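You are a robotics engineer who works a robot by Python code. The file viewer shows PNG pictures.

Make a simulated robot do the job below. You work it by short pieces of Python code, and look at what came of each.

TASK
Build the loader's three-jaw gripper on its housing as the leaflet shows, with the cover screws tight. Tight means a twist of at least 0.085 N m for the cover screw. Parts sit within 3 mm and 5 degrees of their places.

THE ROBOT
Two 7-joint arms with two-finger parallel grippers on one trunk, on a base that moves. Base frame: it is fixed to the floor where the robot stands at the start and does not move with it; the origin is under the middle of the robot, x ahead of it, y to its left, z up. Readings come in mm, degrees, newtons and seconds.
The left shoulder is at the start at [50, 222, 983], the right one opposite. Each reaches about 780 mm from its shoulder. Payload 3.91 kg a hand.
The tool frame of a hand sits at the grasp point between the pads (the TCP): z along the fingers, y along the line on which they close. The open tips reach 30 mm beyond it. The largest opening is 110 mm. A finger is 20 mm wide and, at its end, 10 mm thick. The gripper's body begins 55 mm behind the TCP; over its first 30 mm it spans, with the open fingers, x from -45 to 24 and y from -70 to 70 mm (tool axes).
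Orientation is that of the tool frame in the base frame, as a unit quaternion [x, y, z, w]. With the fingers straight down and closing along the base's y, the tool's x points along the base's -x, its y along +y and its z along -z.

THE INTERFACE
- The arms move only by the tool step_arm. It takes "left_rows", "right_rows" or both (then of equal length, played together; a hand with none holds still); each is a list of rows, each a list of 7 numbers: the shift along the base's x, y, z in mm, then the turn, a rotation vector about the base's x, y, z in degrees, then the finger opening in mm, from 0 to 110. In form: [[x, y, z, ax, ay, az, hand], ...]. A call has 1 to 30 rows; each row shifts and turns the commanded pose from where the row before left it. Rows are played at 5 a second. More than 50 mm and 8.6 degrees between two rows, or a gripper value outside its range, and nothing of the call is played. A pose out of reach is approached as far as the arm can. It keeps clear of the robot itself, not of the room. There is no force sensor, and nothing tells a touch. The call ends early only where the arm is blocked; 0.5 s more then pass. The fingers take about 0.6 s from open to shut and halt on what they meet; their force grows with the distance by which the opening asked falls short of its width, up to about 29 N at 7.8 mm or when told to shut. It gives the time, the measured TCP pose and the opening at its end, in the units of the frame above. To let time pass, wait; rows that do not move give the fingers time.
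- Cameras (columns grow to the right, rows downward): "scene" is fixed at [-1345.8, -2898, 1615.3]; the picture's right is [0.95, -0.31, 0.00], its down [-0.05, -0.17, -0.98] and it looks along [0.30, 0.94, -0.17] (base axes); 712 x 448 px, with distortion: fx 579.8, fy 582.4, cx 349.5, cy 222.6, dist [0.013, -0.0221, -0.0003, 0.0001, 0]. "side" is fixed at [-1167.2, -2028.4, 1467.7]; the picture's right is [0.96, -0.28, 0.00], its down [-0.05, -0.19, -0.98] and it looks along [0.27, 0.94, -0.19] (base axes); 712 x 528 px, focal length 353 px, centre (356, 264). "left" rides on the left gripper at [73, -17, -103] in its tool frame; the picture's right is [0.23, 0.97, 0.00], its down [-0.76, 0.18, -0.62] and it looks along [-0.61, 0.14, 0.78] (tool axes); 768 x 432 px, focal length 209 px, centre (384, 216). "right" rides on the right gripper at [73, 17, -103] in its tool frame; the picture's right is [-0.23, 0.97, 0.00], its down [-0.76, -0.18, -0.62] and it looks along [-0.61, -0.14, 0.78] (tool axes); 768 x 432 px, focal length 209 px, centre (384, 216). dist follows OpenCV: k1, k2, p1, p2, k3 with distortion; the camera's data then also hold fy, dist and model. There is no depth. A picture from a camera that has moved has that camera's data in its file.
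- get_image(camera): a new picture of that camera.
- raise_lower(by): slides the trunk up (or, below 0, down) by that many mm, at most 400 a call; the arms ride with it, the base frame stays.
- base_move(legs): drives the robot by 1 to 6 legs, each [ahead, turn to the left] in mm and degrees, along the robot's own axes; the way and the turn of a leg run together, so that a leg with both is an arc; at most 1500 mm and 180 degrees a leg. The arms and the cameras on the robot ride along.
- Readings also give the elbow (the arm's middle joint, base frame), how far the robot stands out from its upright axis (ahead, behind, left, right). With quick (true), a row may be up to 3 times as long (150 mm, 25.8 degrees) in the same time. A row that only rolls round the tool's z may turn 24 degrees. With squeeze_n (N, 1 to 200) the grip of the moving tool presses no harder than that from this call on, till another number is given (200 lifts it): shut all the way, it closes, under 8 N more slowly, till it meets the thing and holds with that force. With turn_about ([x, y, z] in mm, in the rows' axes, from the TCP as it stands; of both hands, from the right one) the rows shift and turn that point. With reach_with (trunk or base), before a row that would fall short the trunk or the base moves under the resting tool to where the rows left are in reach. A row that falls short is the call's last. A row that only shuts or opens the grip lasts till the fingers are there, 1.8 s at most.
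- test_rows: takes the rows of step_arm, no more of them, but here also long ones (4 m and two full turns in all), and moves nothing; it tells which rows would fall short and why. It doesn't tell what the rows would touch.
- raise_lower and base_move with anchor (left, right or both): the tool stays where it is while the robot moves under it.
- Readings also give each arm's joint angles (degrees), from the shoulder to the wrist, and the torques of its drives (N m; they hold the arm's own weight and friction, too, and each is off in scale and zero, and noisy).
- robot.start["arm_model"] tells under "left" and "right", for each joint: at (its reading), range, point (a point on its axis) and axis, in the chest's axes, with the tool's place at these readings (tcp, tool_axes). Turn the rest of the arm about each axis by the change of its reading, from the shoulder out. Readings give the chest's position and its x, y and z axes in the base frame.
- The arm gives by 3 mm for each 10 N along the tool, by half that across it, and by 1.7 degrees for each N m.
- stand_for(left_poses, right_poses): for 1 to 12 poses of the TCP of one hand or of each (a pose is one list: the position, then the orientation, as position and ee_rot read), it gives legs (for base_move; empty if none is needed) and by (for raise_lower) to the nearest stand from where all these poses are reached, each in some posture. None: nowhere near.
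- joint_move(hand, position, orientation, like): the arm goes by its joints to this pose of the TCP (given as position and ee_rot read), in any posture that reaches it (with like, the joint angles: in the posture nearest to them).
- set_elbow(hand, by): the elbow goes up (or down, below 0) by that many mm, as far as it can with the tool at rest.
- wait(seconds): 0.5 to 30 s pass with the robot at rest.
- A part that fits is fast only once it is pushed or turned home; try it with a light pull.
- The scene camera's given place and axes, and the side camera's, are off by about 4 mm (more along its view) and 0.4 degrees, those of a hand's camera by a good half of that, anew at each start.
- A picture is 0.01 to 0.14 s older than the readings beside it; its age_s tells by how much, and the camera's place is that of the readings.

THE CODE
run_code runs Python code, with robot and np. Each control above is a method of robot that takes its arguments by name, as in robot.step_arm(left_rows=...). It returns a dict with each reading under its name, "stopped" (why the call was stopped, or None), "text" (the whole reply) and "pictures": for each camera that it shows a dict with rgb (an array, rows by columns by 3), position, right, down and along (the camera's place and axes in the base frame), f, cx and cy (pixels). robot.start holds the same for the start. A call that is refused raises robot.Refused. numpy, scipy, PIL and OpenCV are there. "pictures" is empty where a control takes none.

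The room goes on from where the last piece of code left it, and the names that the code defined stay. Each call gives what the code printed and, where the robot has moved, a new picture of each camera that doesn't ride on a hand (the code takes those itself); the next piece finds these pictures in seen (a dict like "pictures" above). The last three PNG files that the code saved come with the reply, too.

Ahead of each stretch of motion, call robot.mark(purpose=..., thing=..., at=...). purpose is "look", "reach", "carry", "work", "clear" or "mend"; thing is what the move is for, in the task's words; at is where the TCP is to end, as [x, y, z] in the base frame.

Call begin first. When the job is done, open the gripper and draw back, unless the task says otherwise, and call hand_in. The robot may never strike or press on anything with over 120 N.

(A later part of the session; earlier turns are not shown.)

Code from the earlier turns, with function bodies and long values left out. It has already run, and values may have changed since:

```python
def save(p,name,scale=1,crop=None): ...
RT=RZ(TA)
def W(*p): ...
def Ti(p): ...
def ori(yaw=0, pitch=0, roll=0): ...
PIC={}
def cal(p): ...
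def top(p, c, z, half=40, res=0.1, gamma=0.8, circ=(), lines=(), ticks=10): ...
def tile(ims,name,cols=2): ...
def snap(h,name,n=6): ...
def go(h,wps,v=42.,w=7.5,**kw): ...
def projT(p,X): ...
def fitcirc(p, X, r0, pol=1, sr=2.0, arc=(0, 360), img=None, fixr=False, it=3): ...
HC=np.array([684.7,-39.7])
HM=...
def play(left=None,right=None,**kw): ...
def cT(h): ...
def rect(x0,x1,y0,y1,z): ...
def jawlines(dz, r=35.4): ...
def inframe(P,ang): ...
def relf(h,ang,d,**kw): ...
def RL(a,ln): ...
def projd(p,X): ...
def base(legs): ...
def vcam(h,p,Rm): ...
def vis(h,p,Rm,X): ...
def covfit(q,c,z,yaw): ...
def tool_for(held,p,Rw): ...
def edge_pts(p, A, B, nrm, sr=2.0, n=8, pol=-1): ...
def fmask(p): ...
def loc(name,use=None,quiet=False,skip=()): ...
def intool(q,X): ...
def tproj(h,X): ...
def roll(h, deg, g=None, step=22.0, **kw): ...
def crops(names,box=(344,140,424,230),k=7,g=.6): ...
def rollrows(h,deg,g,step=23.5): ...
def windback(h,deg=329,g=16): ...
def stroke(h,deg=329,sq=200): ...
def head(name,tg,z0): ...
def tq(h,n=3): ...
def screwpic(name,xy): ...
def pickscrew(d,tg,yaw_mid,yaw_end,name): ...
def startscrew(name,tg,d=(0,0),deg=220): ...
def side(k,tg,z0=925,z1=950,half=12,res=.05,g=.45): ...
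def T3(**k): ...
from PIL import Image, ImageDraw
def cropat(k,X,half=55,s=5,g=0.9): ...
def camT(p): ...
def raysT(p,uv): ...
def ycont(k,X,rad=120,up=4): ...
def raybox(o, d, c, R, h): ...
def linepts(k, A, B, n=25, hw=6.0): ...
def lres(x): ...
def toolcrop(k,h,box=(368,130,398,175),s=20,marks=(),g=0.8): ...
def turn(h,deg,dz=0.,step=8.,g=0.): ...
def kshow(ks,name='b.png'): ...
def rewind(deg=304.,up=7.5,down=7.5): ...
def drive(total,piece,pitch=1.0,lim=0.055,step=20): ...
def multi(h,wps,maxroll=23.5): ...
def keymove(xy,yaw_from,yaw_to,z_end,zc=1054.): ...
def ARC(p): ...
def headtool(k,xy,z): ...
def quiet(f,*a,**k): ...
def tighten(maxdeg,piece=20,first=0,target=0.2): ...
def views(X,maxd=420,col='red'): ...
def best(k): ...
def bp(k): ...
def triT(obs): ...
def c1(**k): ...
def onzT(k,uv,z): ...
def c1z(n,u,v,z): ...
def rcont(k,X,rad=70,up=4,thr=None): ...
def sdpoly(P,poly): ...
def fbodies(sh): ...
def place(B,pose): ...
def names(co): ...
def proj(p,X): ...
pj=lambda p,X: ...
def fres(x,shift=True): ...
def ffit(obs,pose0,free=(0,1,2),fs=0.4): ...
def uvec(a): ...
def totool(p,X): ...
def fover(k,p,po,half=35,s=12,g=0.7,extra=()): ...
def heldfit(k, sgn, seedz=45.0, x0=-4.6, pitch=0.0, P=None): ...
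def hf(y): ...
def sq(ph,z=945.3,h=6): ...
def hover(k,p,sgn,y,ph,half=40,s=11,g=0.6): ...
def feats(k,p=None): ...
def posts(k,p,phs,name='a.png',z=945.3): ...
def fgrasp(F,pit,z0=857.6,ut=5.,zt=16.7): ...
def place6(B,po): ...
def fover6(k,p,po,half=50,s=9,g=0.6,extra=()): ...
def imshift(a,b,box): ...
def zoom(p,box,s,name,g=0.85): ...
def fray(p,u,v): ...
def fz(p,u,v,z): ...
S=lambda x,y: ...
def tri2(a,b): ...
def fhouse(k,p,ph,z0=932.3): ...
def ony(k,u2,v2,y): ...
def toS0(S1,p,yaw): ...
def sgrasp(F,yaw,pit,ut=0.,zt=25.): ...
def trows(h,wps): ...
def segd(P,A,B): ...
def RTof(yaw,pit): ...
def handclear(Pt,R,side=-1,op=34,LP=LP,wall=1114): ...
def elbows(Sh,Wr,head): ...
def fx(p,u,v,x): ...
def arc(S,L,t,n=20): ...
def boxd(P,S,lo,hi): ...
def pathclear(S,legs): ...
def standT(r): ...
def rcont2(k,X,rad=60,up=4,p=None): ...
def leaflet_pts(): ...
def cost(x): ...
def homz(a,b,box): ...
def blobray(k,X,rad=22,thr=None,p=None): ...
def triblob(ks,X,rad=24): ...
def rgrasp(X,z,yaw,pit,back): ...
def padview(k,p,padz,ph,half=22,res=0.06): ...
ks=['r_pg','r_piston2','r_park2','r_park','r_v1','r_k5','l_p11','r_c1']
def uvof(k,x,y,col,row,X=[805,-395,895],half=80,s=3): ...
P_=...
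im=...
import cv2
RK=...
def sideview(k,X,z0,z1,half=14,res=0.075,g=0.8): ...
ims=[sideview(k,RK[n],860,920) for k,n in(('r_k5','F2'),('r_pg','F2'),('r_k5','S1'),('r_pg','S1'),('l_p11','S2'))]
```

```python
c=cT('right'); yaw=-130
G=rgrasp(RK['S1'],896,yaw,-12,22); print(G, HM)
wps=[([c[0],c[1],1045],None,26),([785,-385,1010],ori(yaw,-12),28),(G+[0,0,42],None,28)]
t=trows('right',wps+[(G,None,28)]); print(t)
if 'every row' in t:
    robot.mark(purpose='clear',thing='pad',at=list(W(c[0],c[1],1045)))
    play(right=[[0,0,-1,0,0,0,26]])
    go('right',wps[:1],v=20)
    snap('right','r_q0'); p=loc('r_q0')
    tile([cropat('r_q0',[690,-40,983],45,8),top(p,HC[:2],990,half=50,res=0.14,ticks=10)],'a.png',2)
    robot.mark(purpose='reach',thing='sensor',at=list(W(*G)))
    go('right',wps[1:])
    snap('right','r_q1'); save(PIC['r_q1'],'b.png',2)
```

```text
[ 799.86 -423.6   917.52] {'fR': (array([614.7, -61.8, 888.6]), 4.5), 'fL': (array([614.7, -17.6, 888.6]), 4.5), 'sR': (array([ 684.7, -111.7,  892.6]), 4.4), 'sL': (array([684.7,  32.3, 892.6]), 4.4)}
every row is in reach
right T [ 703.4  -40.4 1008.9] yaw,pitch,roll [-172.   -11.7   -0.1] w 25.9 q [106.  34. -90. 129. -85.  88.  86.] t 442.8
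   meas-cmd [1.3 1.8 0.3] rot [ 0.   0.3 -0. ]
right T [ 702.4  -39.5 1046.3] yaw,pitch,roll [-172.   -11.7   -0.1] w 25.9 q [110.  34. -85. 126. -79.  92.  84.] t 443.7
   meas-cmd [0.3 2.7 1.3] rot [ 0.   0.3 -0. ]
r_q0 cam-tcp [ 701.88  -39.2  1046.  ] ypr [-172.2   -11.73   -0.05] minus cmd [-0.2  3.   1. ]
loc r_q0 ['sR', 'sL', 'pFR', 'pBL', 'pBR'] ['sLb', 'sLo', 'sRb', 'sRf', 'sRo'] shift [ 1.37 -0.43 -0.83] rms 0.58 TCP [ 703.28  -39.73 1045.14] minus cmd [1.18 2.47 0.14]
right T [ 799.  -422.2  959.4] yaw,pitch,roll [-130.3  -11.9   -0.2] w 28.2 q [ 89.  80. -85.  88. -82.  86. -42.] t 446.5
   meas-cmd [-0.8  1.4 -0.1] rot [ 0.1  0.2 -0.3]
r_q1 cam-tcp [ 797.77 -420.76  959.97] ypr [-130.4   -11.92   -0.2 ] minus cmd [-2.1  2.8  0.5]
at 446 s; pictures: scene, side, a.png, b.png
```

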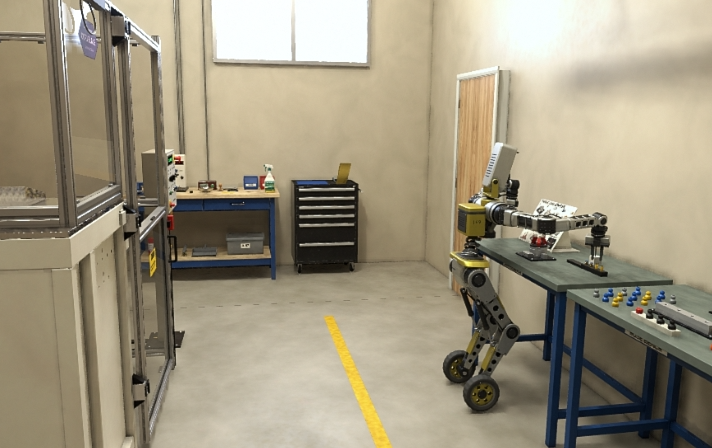

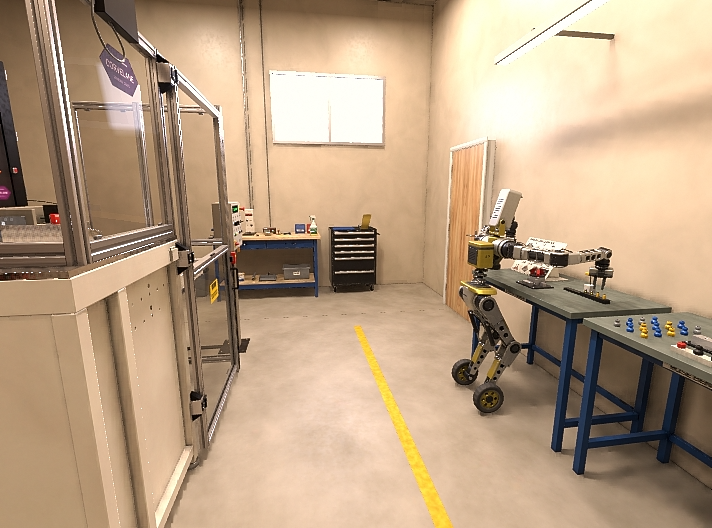

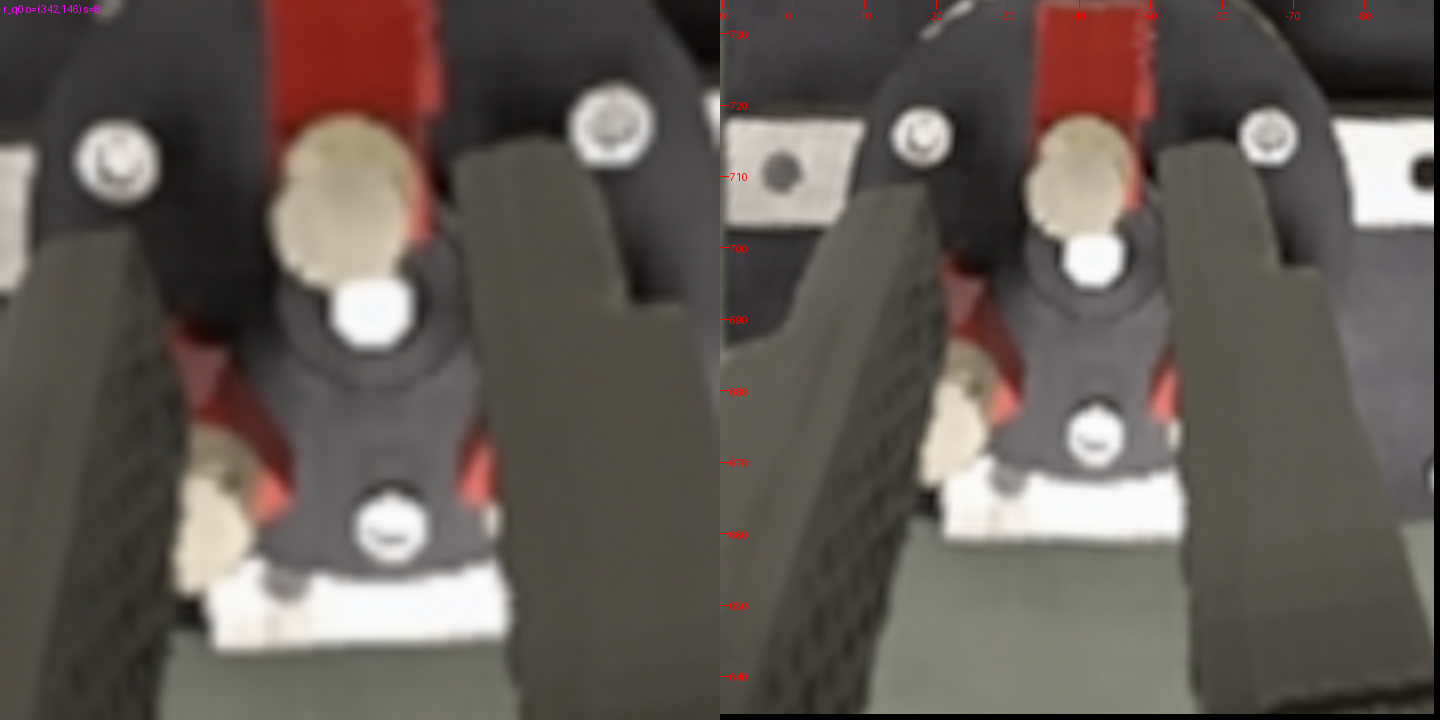

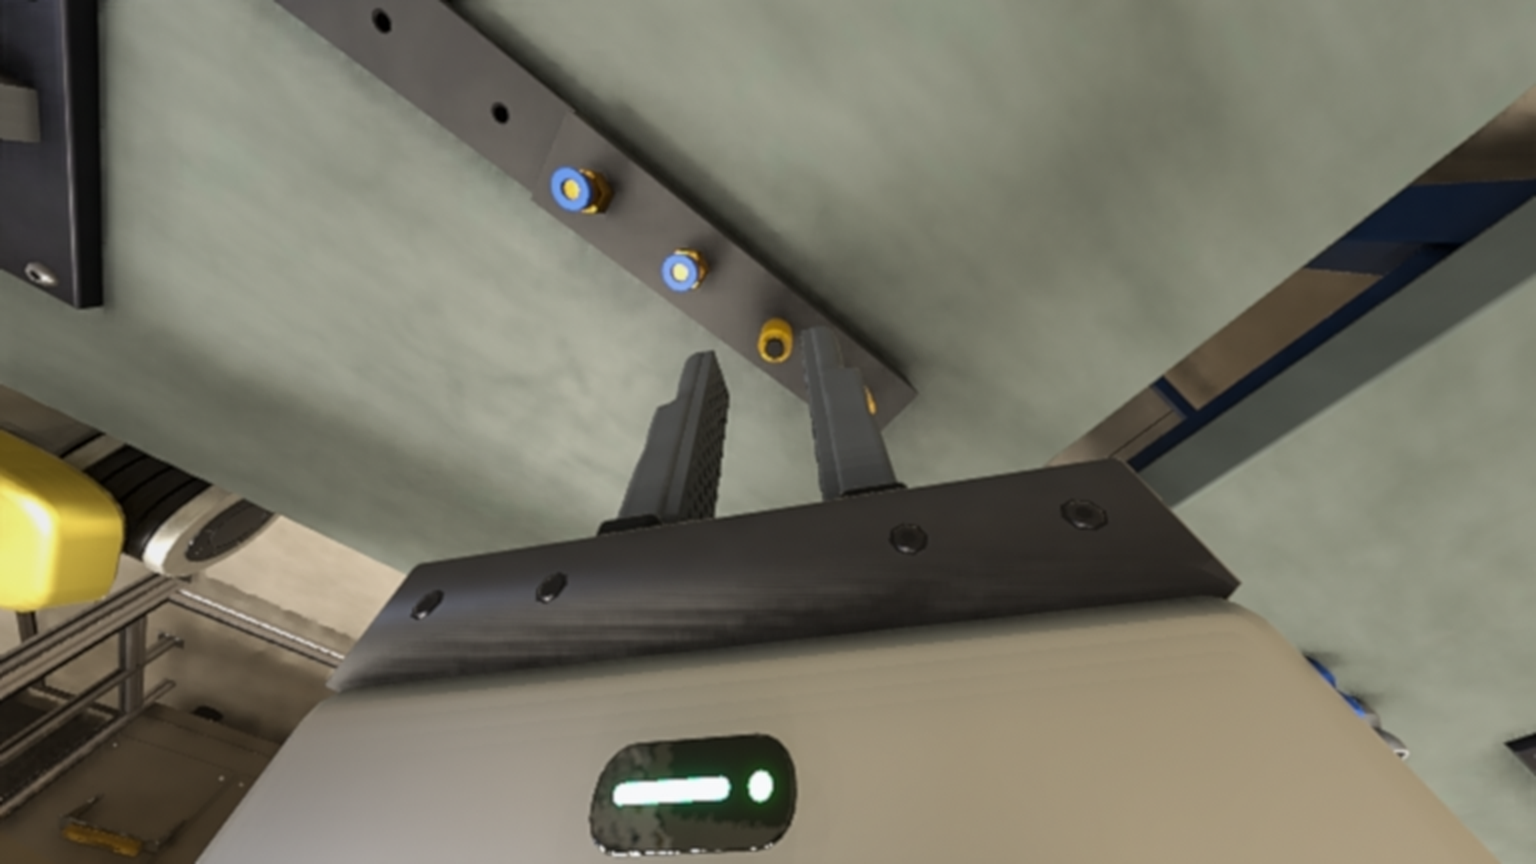

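```python
p=cal('r_q1'); t=Ti(p['Pt']); print(t,Ti(p['position']))
for n,z,r,pol in(('S1',909,3.5,1),('F1',904,6.6,-1),('F2',904,6.6,-1),('F1',904,3.0,-1),('F2',904,3.0,-1)):
    X=np.array([*RK[n][:2],z]); f=fitcirc(p,X,r,pol=pol,sr=2.5); print(n,f)
def topim(p,c,z,half,res,**k):
    im=top(p,c,z,half=half,res=res,ticks=5,**k); return im if isinstance(im,Image.Image) else Image.fromarray(im)
tile([topim(p,RK['S1'][:2],905,16,.05),topim(p,RK['F1'][:2],894.5,16,.05),topim(p,RK['F2'][:2],894.5,16,.05)],'a.png',3)
```

```text
[ 797.77 -420.76  959.97] [ 842.4  -395.78 1068.64]
S1 (array([ 803.17, -418.65,  909.  ]), np.float64(4.023231651046925), 0.9791666666666666, 56.83828628440028)
F1 (array([ 803.11, -328.43,  904.  ]), np.float64(6.427736799697725), 1.0, 61.833430525747985)
F2 (array([ 803.03, -373.57,  904.  ]), np.float64(6.333014231712788), 0.8333333333333333, 61.62367201074619)
F1 (array([ 803.57, -330.82,  904.  ]), np.float64(4.323819969689979), 0.5208333333333334, 77.72149863211763)
F2 (array([ 803.55, -373.77,  904.  ]), np.float64(2.8294102927981823), 1.0, 58.25942360993304)
at 446 s; pictures: a.png
```

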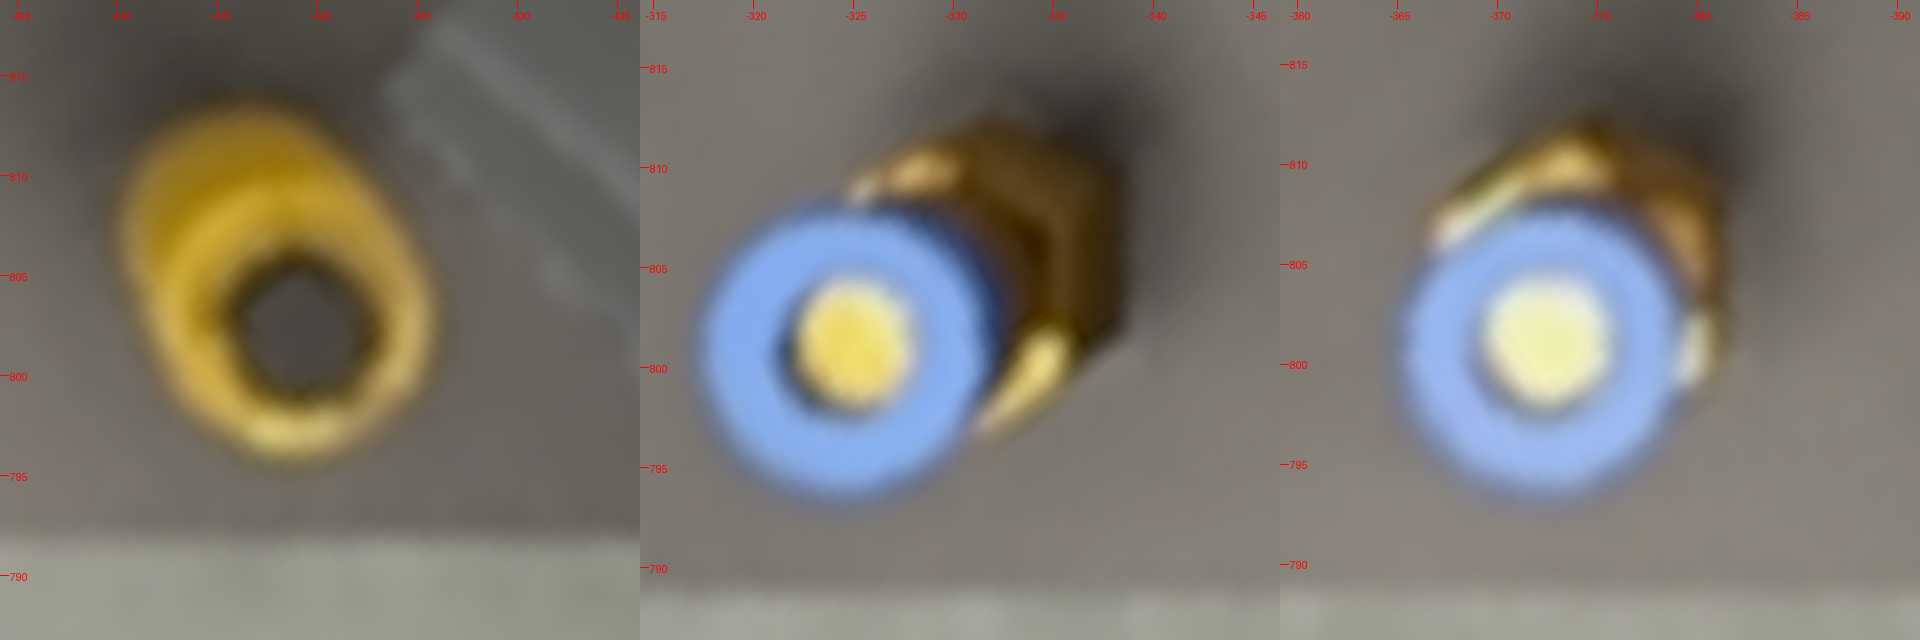

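```python
c=cT('right'); G=np.array([c[0]+2.2,c[1]-1.2,917.5])
go('right',[(G+[0,0,24],None,26),(G,None,24)],v=14)
snap('right','r_q2'); p=cal('r_q2')
f=fitcirc(p,np.array([803,-418.6,909]),3.8,pol=1,sr=2.5); print(f)
t=Ti(p['Pt']); d=(f[0]-t)[:2]; u=np.array(uvec(-130))[:2]; print('part-TCP along camera side',-d@u,'lateral',d@[-u[1],u[0]])
tile([topim(p,RK['S1'][:2],905,20,.06),toolcrop('r_q2','right',box=(353,155,413,215),s=11)],'a.png',2)
```

```text
right T [ 802.4 -424.3  918.1] yaw,pitch,roll [-130.3  -11.9   -0.2] w 24.9 q [ 89.  79. -92.  87. -82.  78. -44.] t 447.9
   meas-cmd [0.4 0.5 0.6] rot [ 0.1  0.2 -0.3]
r_q2 cam-tcp [ 801.48 -423.    918.16] ypr [-130.36  -11.96   -0.26] minus cmd [-0.6  1.8  0.7]
(array([ 803.82, -419.91,  909.  ]), np.float64(4.182873517197393), 0.8749999999999999, 59.925621502303414)
part-TCP along camera side 3.875815103998028 lateral -0.19071265577613278
at 448 s; pictures: scene, side, a.png
```

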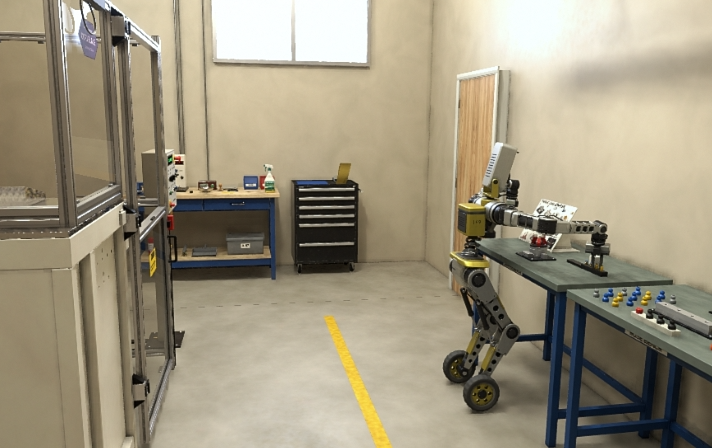

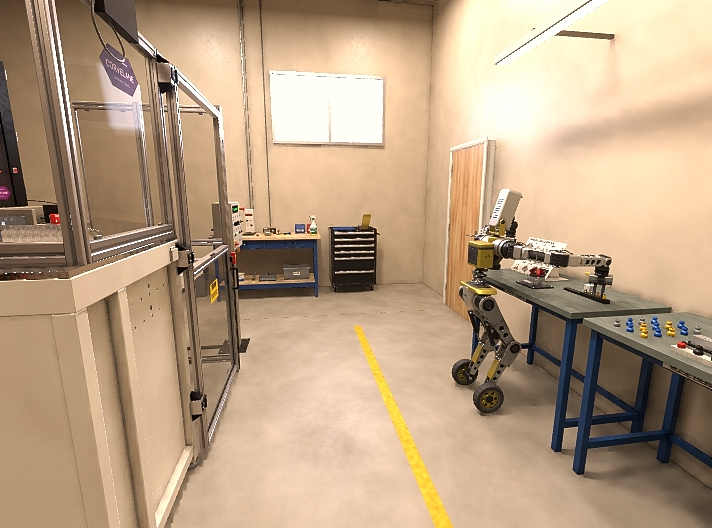

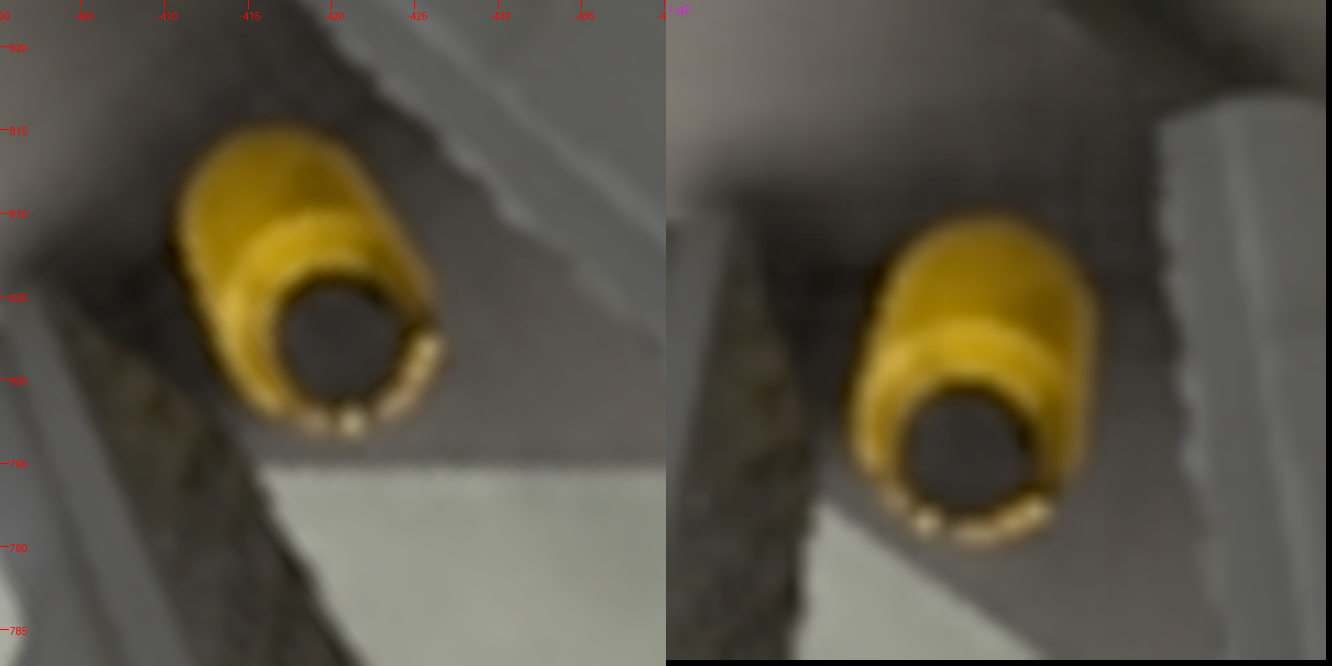

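```python
play(right=[[0]*6+[0]],squeeze_n=10)
play(right=[[0]*6+[0]],squeeze_n=200)
snap('right','r_q3')
c=cT('right')
robot.mark(purpose='carry',thing='sensor to the right side block',at=list(W(684.7,-116,960)))
go('right',[(c+[0,0,24],None,None),(c+[0,0,60],None,None)],v=14)
snap('right','r_q4')
tile([toolcrop(k,'right',box=(353,145,413,215),s=10) for k in('r_q2','r_q3','r_q4')],'a.png',3); save(PIC['r_q4'],'b.png',2)
```

```text
right T [ 802.3 -424.1  918.5] yaw,pitch,roll [-130.3  -11.9   -0.2] w 11.9 q [ 89.  79. -92.  88. -82.  78. -44.] t 449.1
   meas-cmd [0.3 0.7 1. ] rot [ 0.1  0.2 -0.3]
right T [ 802.3 -424.   918.5] yaw,pitch,roll [-130.3  -11.9   -0.2] w 11.5 q [ 89.  79. -92.  88. -82.  78. -44.] t 449.6
   meas-cmd [0.2 0.8 1. ] rot [ 0.1  0.2 -0.3]
r_q3 cam-tcp [ 801.34 -422.75  918.57] ypr [-130.34  -11.95   -0.27] minus cmd [-0.7  2.1  1.1]
right T [ 802.  -423.9  979.3] yaw,pitch,roll [-130.2  -11.9   -0.2] w 11.5 q [ 94.  79. -87.  87. -81.  88. -42.] t 451.3
   meas-cmd [-0.1  0.9  1.8] rot [ 0.   0.2 -0.2]
r_q4 cam-tcp [ 800.75 -422.84  978.21] ypr [-130.4   -12.     -0.23] minus cmd [-1.3  2.   0.7]
at 451 s; pictures: scene, side, a.png, b.png
```

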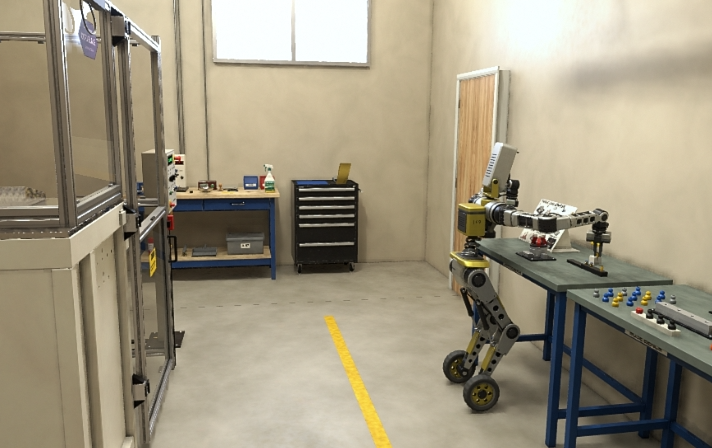

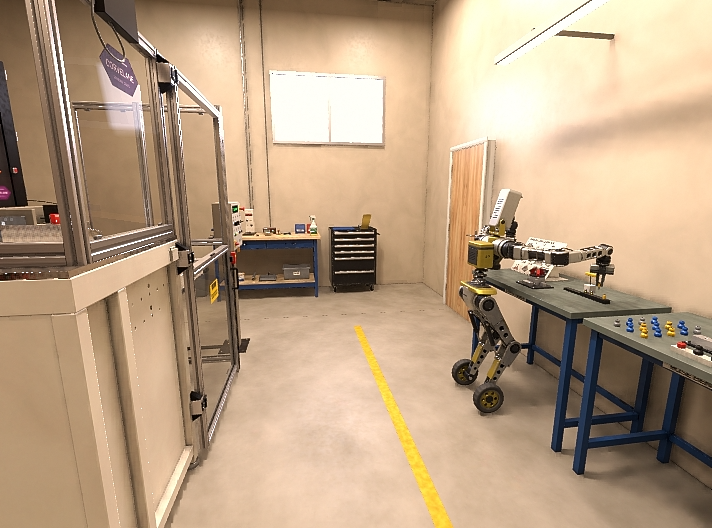

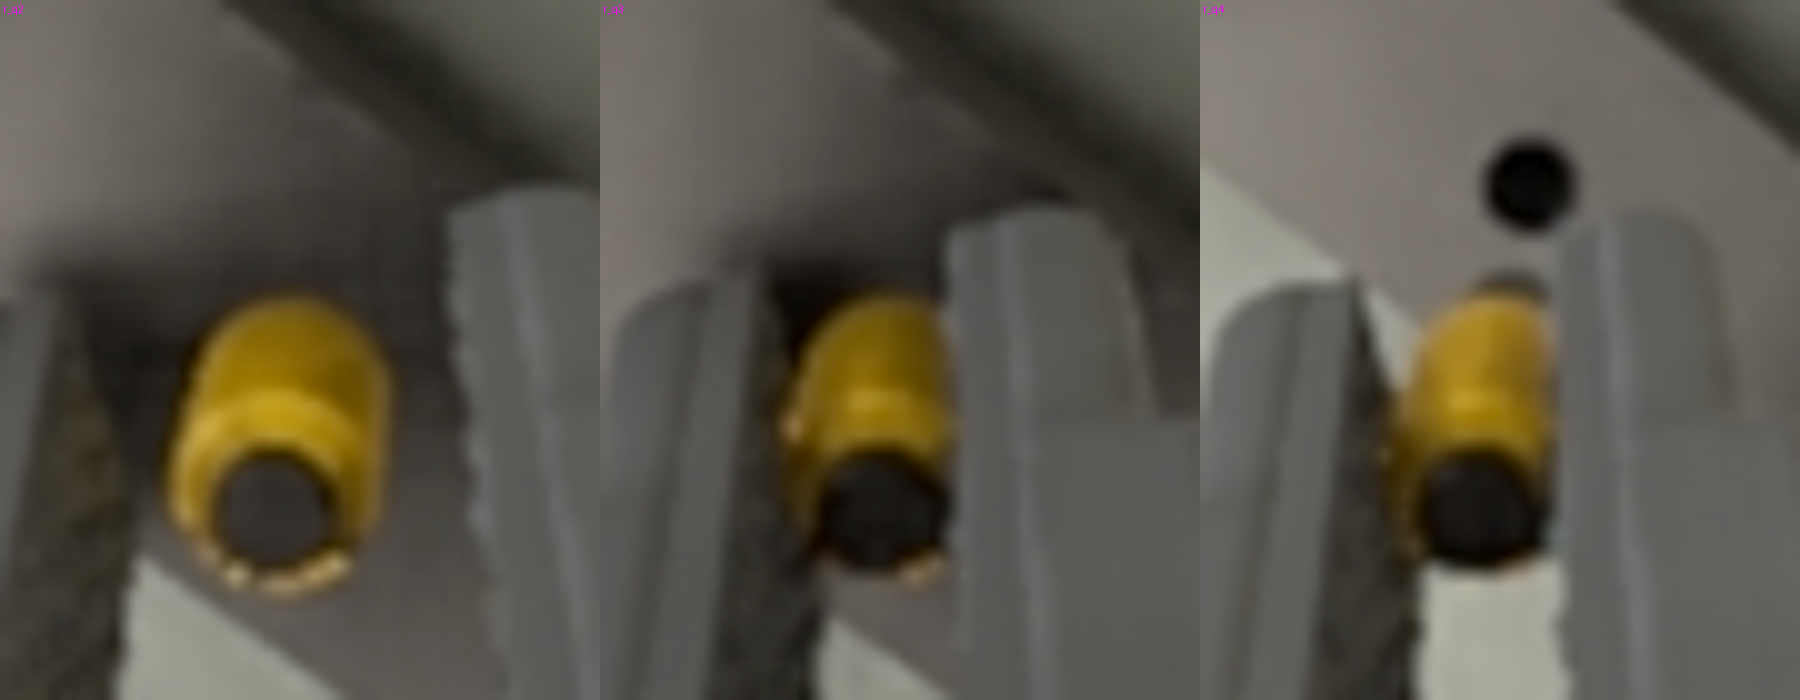

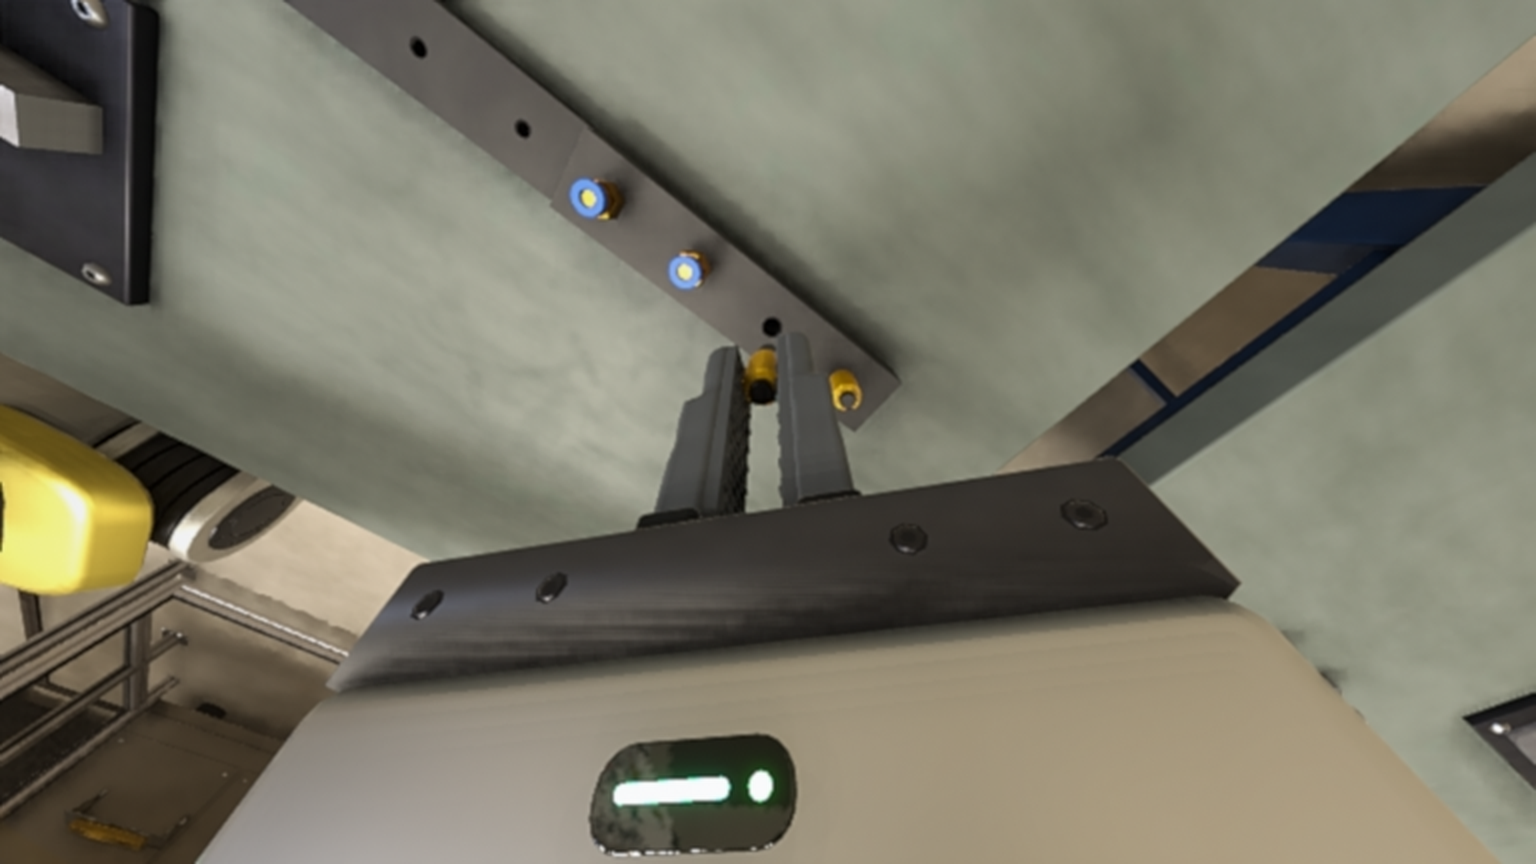

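```python
p=cal('r_q4'); t=Ti(p['Pt']); u=np.array(uvec(-130))[:2]
for z in(882,883.5,885):
    f=fitcirc(p,np.array([803,-420,z]),4.4,pol=1,sr=2.5); d=(f[0]-t)[:2]; print(z,f,'along',-d@u,'lat',d@[-u[1],u[0]])
# base edge and stem tip edge
base_uv=(353+(1510-1200)/10-.5,145+297/10-.5); tip_uv=(353+(1515-1200)/10-.5,145+271/10-.5)
for nm,uv,zs in(('base',base_uv,(941,943.3,946)),('tip',tip_uv,(930,927,924,921))):
    for z in zs:
        X=onzT('r_q4',uv,z); d=(X-t)[:2]; print(nm,z,'below TCP',round(t[2]-z,1),'along',round(-d@u,2),'lat',round(d@[-u[1],u[0]],2))
print(triT({'r_q1':projT(cal('r_q1'),np.array([803.17,-418.65,909])),'r_q2':projT(cal('r_q2'),np.array([803.82,-419.91,909]))}))
```

```text
882 (array([ 802.67, -419.7 ,  882.  ]), np.float64(4.522317703052572), 1.0, 42.32867094142415) along 3.643280128430302 lat -0.5470998802497408
883.5 (array([ 802.98, -419.55,  883.5 ]), np.float64(4.488879209375009), 1.0, 42.63240657846012) along 3.9602297919247844 lat -0.40705498167402554
885 (array([ 803.3 , -419.38,  885.  ]), np.float64(4.452541380433036), 1.0, 42.95482174688428) along 4.289081754383308 lat -0.26980876979982543
base 941 below TCP 37.2 along 9.45 lat 1.43
base 943.3 below TCP 34.9 along 10.06 lat 1.7
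base 946 below TCP 32.2 along 10.76 lat 2.01
tip 930 below TCP 48.2 along 8.46 lat 1.0
tip 927 below TCP 51.2 along 7.71 lat 0.68
tip 924 below TCP 54.2 along 6.96 lat 0.35
tip 921 below TCP 57.2 along 6.21 lat 0.02
(array([ 803.  , -419.55,  907.36]), [0.7, 0.7])
at 451 s; pictures: none, as the robot has not moved
```

```python
wps=[([695,-160,980],ori(-90,-12),None),([684,-117.3,960],None,None)]
print(trows('right',wps+[([684,-117.3,918],None,None)]))
go('right',wps)
snap('right','r_q5'); p=loc('r_q5'); save(PIC['r_q5'],'b.png',2)
def holeview(k,p,n,tipd,half=14,res=0.045,rs=4.0):
    t=Ti(np.array(p['Pt'])); X=HM[n][0]; ims=[]
    for z,r_ in((t[2]-tipd,rs),(X[2],HM[n][1])):
        im=topim(p,X[:2],z,half,res,gamma=0.7); d=ImageDraw.Draw(im); m=half/res; d.ellipse((m-r_/res,m-r_/res,m+r_/res,m+r_/res),outline=(0,255,0)); d.text((40,30),f'{k} z={z:.1f}',fill=(255,0,255)); ims.append(im)
    return ims
tile(holeview('r_q5',p,'sR',51.5),'a.png',2)
```

```text
every row is in reach
right T [ 681.7 -116.3  961.6] yaw,pitch,roll [-90.1 -11.9   0.2] w 11.5 q [ 94.  59. -89. 134. -82.  80. -16.] t 453.5
   meas-cmd [-2.3  1.   1.6] rot [-0.1 -0.2 -0.2]
r_q5 cam-tcp [ 681.95 -115.2   961.68] ypr [-90.29 -11.87  -0.08] minus cmd [-2.   2.1  1.7]
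loc r_q5 ['fR', 'pFR', 'pBR'] ['fF', 'fLs', 'fRs'] shift [ 1.78 -0.23 -0.29] rms 0.33 TCP [ 683.78 -115.42  961.39] minus cmd [-0.22  1.88  1.39]
at 454 s; pictures: scene, side, b.png, a.png
```

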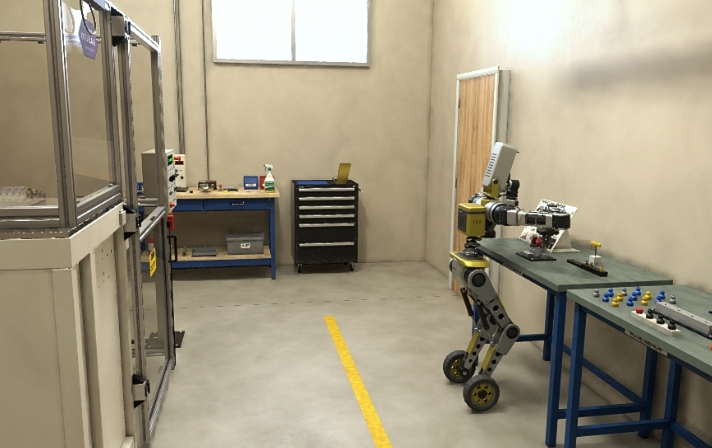

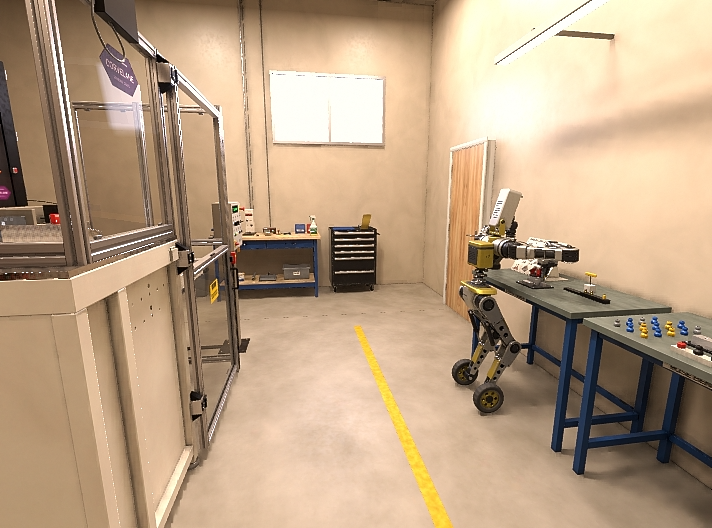

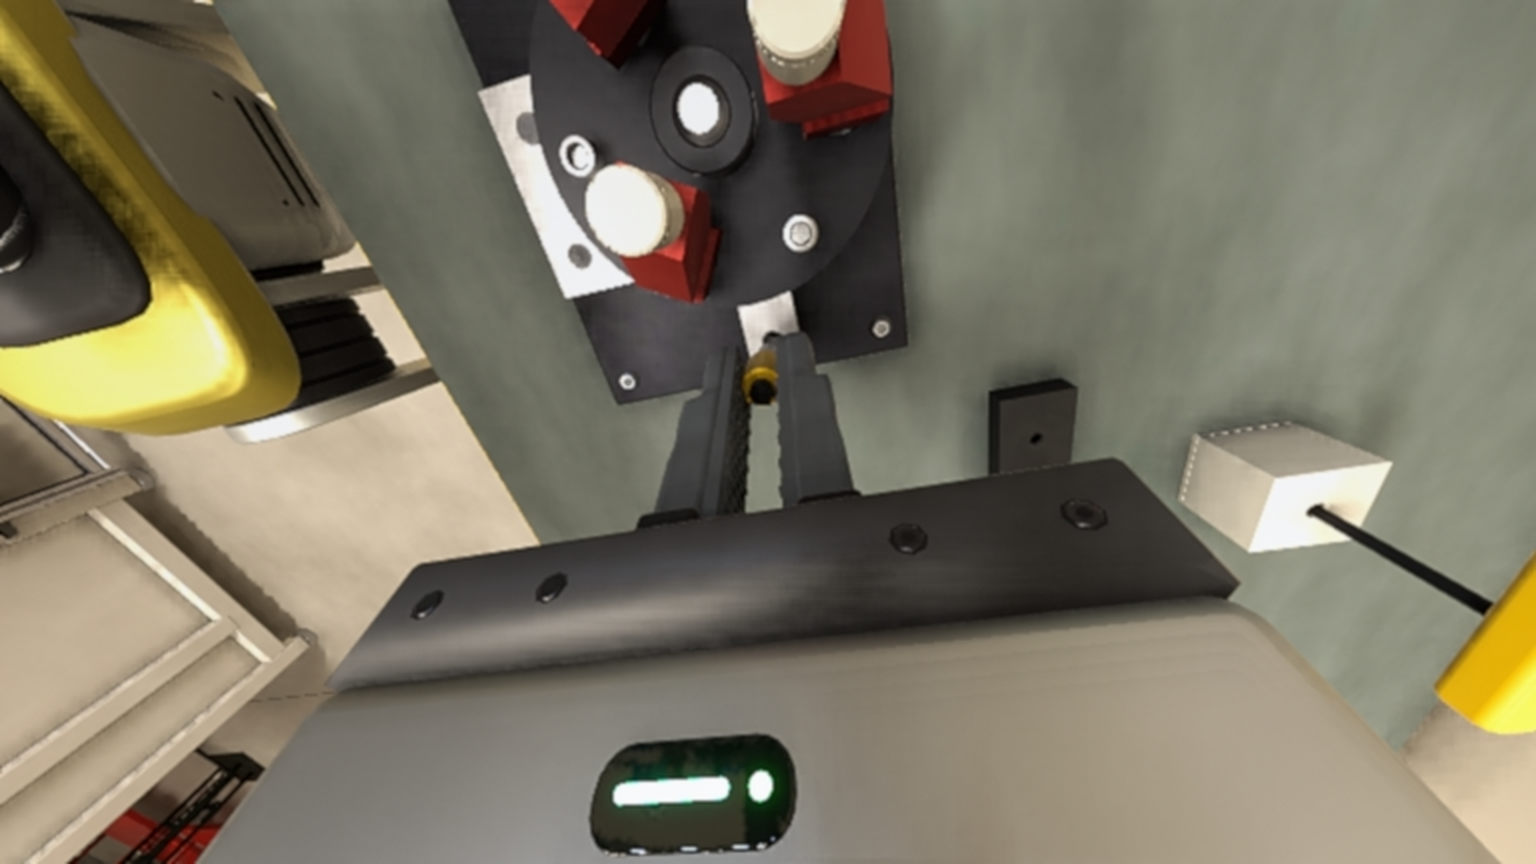

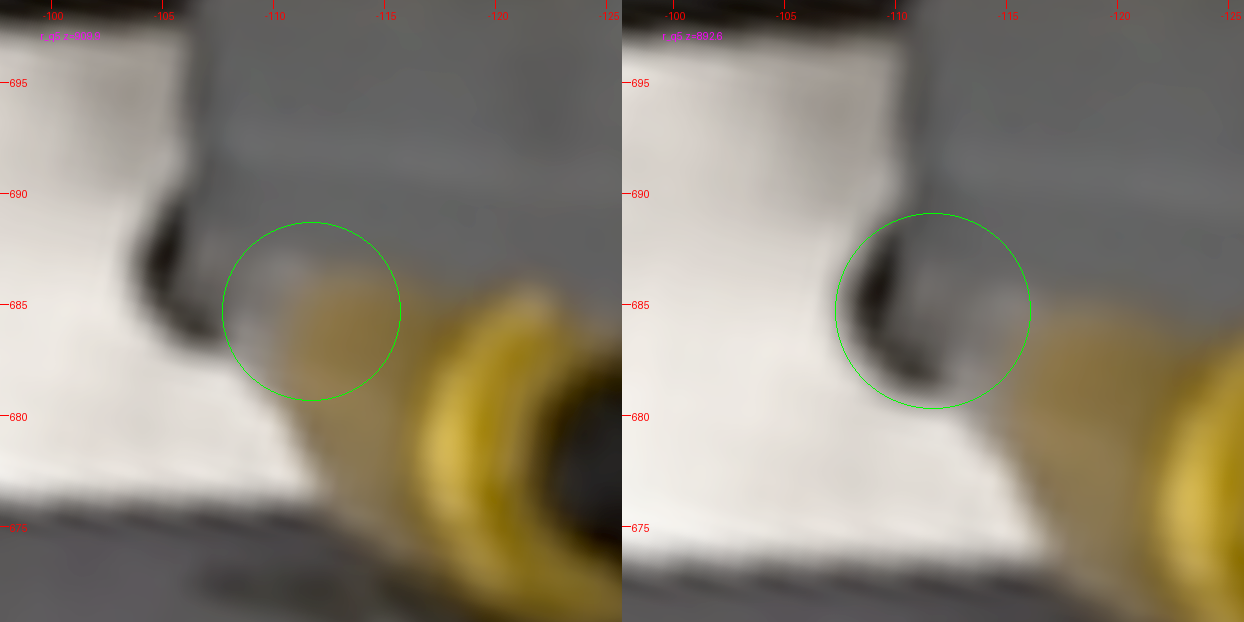

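```python
c=cT('right')
go('right',[(c+[1.3,-0.2,-7],None,None),(c+[1.3,-0.2,-20.5],None,None)],v=5)
snap('right','r_q6'); p=loc('r_q6')
tile(holeview('r_q6',p,'sR',51.5),'a.png',2); print(cT('right'))
```

```text
right T [ 684.5 -117.3  941. ] yaw,pitch,roll [-90.2 -12.    0.1] w 11.5 q [ 91.  59. -91. 134. -86.  78. -16.] t 455.0
   meas-cmd [-0.8  0.2  1.5] rot [-0.  -0.1 -0.3]
r_q6 cam-tcp [ 684.06 -116.17  940.42] ypr [-90.27 -12.01   0.03] minus cmd [-1.2  1.3  0.9]
loc r_q6 ['pFR', 'pBR'] ['fF', 'fLs', 'fRs'] shift [1.2  0.76 0.05] rms 0.32 TCP [ 685.27 -115.36  940.44] minus cmd [-0.03  2.14  0.94]
[ 685.3 -117.5  939.5]
at 455 s; pictures: scene, side, a.png
```

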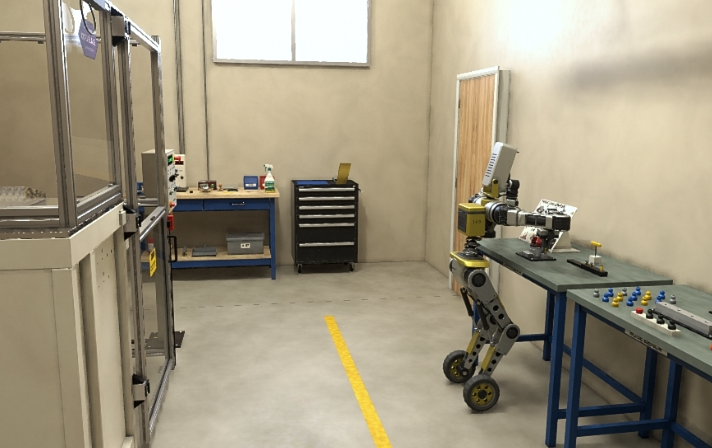

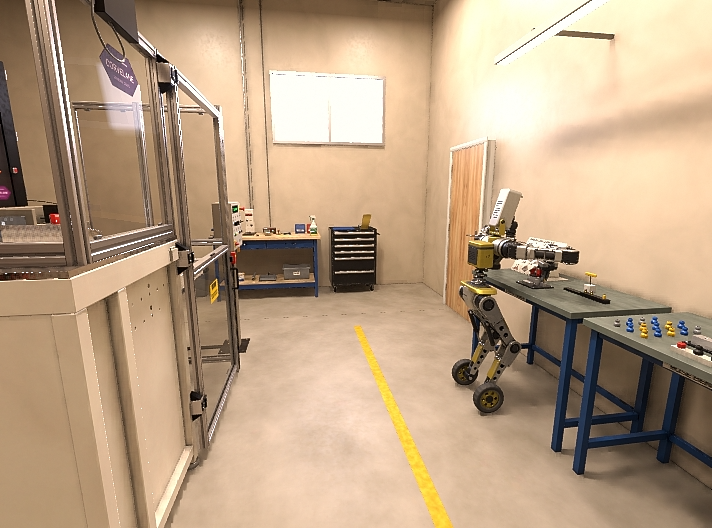

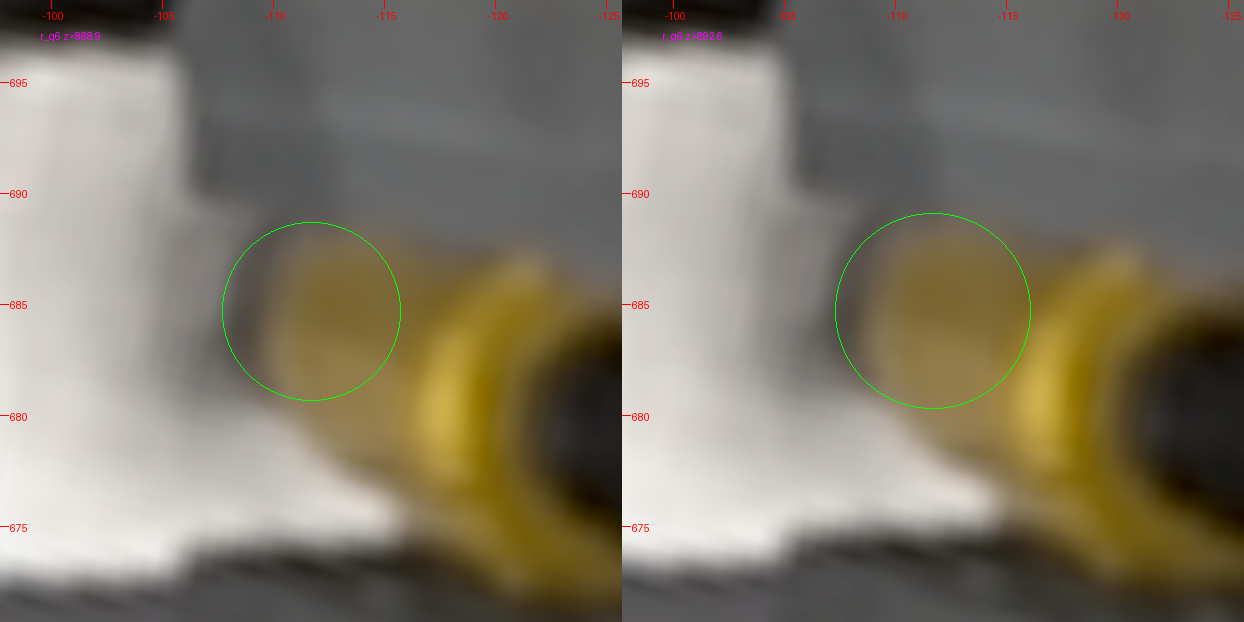

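```python
c=cT('right')
robot.mark(purpose='work',thing='press the sensor home',at=list(W(c[0],c[1],927)))
go('right',[([c[0],c[1],933.5],None,None)],v=3)
snap('right','r_q7'); p=loc('r_q7')
if Ti(p['Pt'])[2]-933.5<4.5:
    go('right',[([c[0],c[1],925],None,None)],v=3)
    snap('right','r_q8'); p=loc('r_q8')
    tile(holeview('r_q8',p,'sR',34.9,rs=6.2),'a.png',2); print(cT('right'))
```

```text
right T [ 685.8 -118.   935.7] yaw,pitch,roll [-90.2 -12.    0. ] w 11.5 q [ 90.  59. -91. 134. -87.  78. -16.] t 455.8
   meas-cmd [ 0.5 -0.5  2.2] rot [ 0.  -0.  -0.2]
r_q7 cam-tcp [ 683.75 -116.    936.61] ypr [-90.26 -12.06  -0.08] minus cmd [-1.5  1.5  3.1]
loc r_q7 ['pFR', 'pBR'] ['fF', 'fLs', 'fRs'] shift [ 1.72  0.53 -1.42] rms 0.42 TCP [ 685.49 -115.43  935.17] minus cmd [0.19 2.07 1.67]
right T [ 684.9 -116.6  927.1] yaw,pitch,roll [-90.2 -12.    0.1] w 11.5 q [ 90.  59. -92. 134. -88.  77. -16.] t 456.6
   meas-cmd [-0.4  0.9  2.1] rot [-0.  -0.1 -0.3]
r_q8 cam-tcp [ 683.69 -115.73  928.65] ypr [-90.24 -11.97   0.08] minus cmd [-1.6  1.8  3.6]
loc r_q8 ['pFR', 'pBR'] ['fF', 'fLs', 'fRs'] shift [ 1.24  0.56 -0.11] rms 0.38 TCP [ 684.96 -115.13  928.52] minus cmd [-0.34  2.37  3.52]
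[ 685.3 -117.5  925. ]
at 457 s; pictures: scene, side, a.png
```

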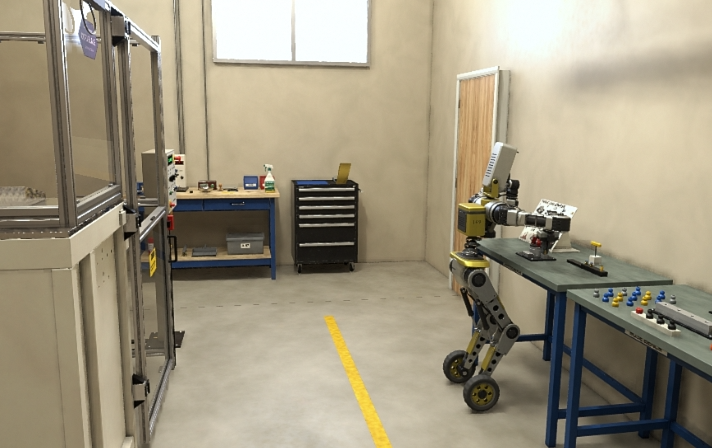

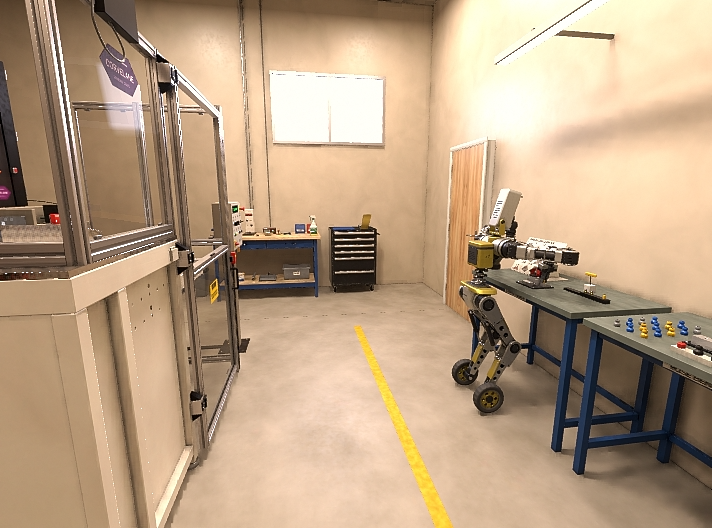

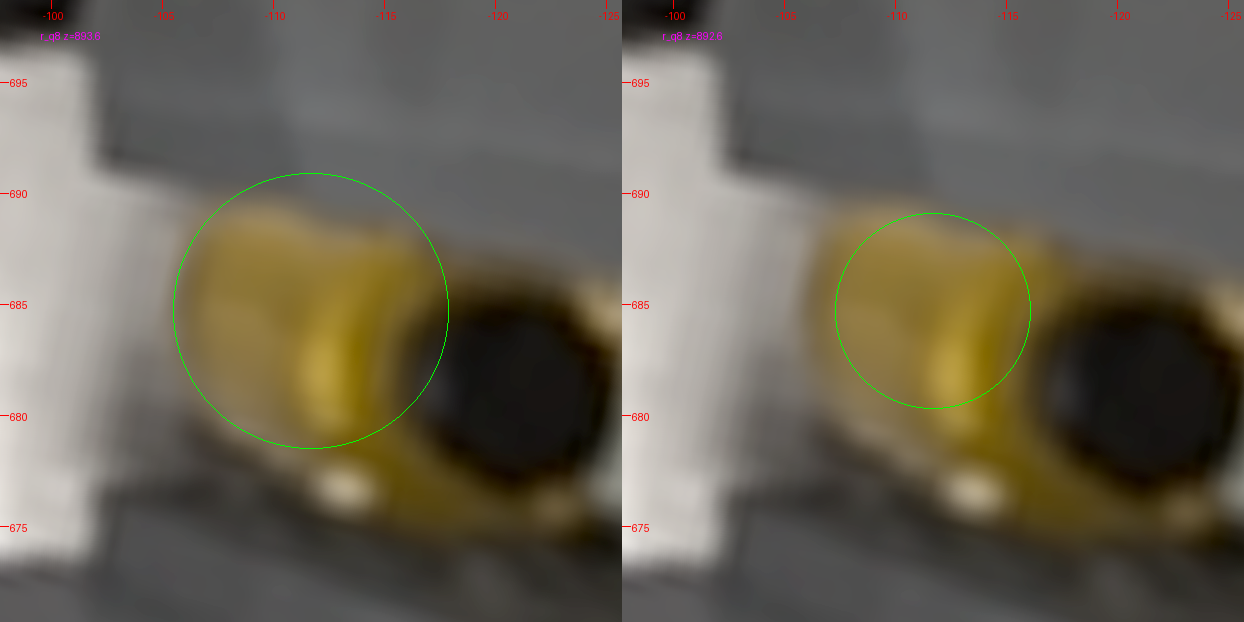

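```python
c=cT('right')
go('right',[([c[0],c[1],919.8],None,None)],v=2.5)
snap('right','r_q9'); p=loc('r_q9')
tile([toolcrop(k,'right',box=(353,145,413,215),s=10) for k in('r_q5','r_q8','r_q9')],'a.png',3); save(PIC['r_q9'],'b.png',2)
```

```text
right T [ 684.9 -116.6  927.1] yaw,pitch,roll [-90.1 -12.    0. ] w 11.5 q [ 89.  59. -92. 134. -89.  77. -16.] t 457.5
   meas-cmd [-0.4  0.9  7.3] rot [ 0.  -0.  -0.1]
r_q9 cam-tcp [ 683.36 -115.53  928.85] ypr [-90.2  -12.05   0.16] minus cmd [-1.9  2.   9. ]
loc r_q9 ['pFR', 'pBR'] ['fF', 'fLs', 'fRs'] shift [ 1.53  0.3  -0.39] rms 0.34 TCP [ 684.95 -115.21  928.45] minus cmd [-0.35  2.29  8.65]
at 458 s; pictures: scene, side, a.png, b.png
```

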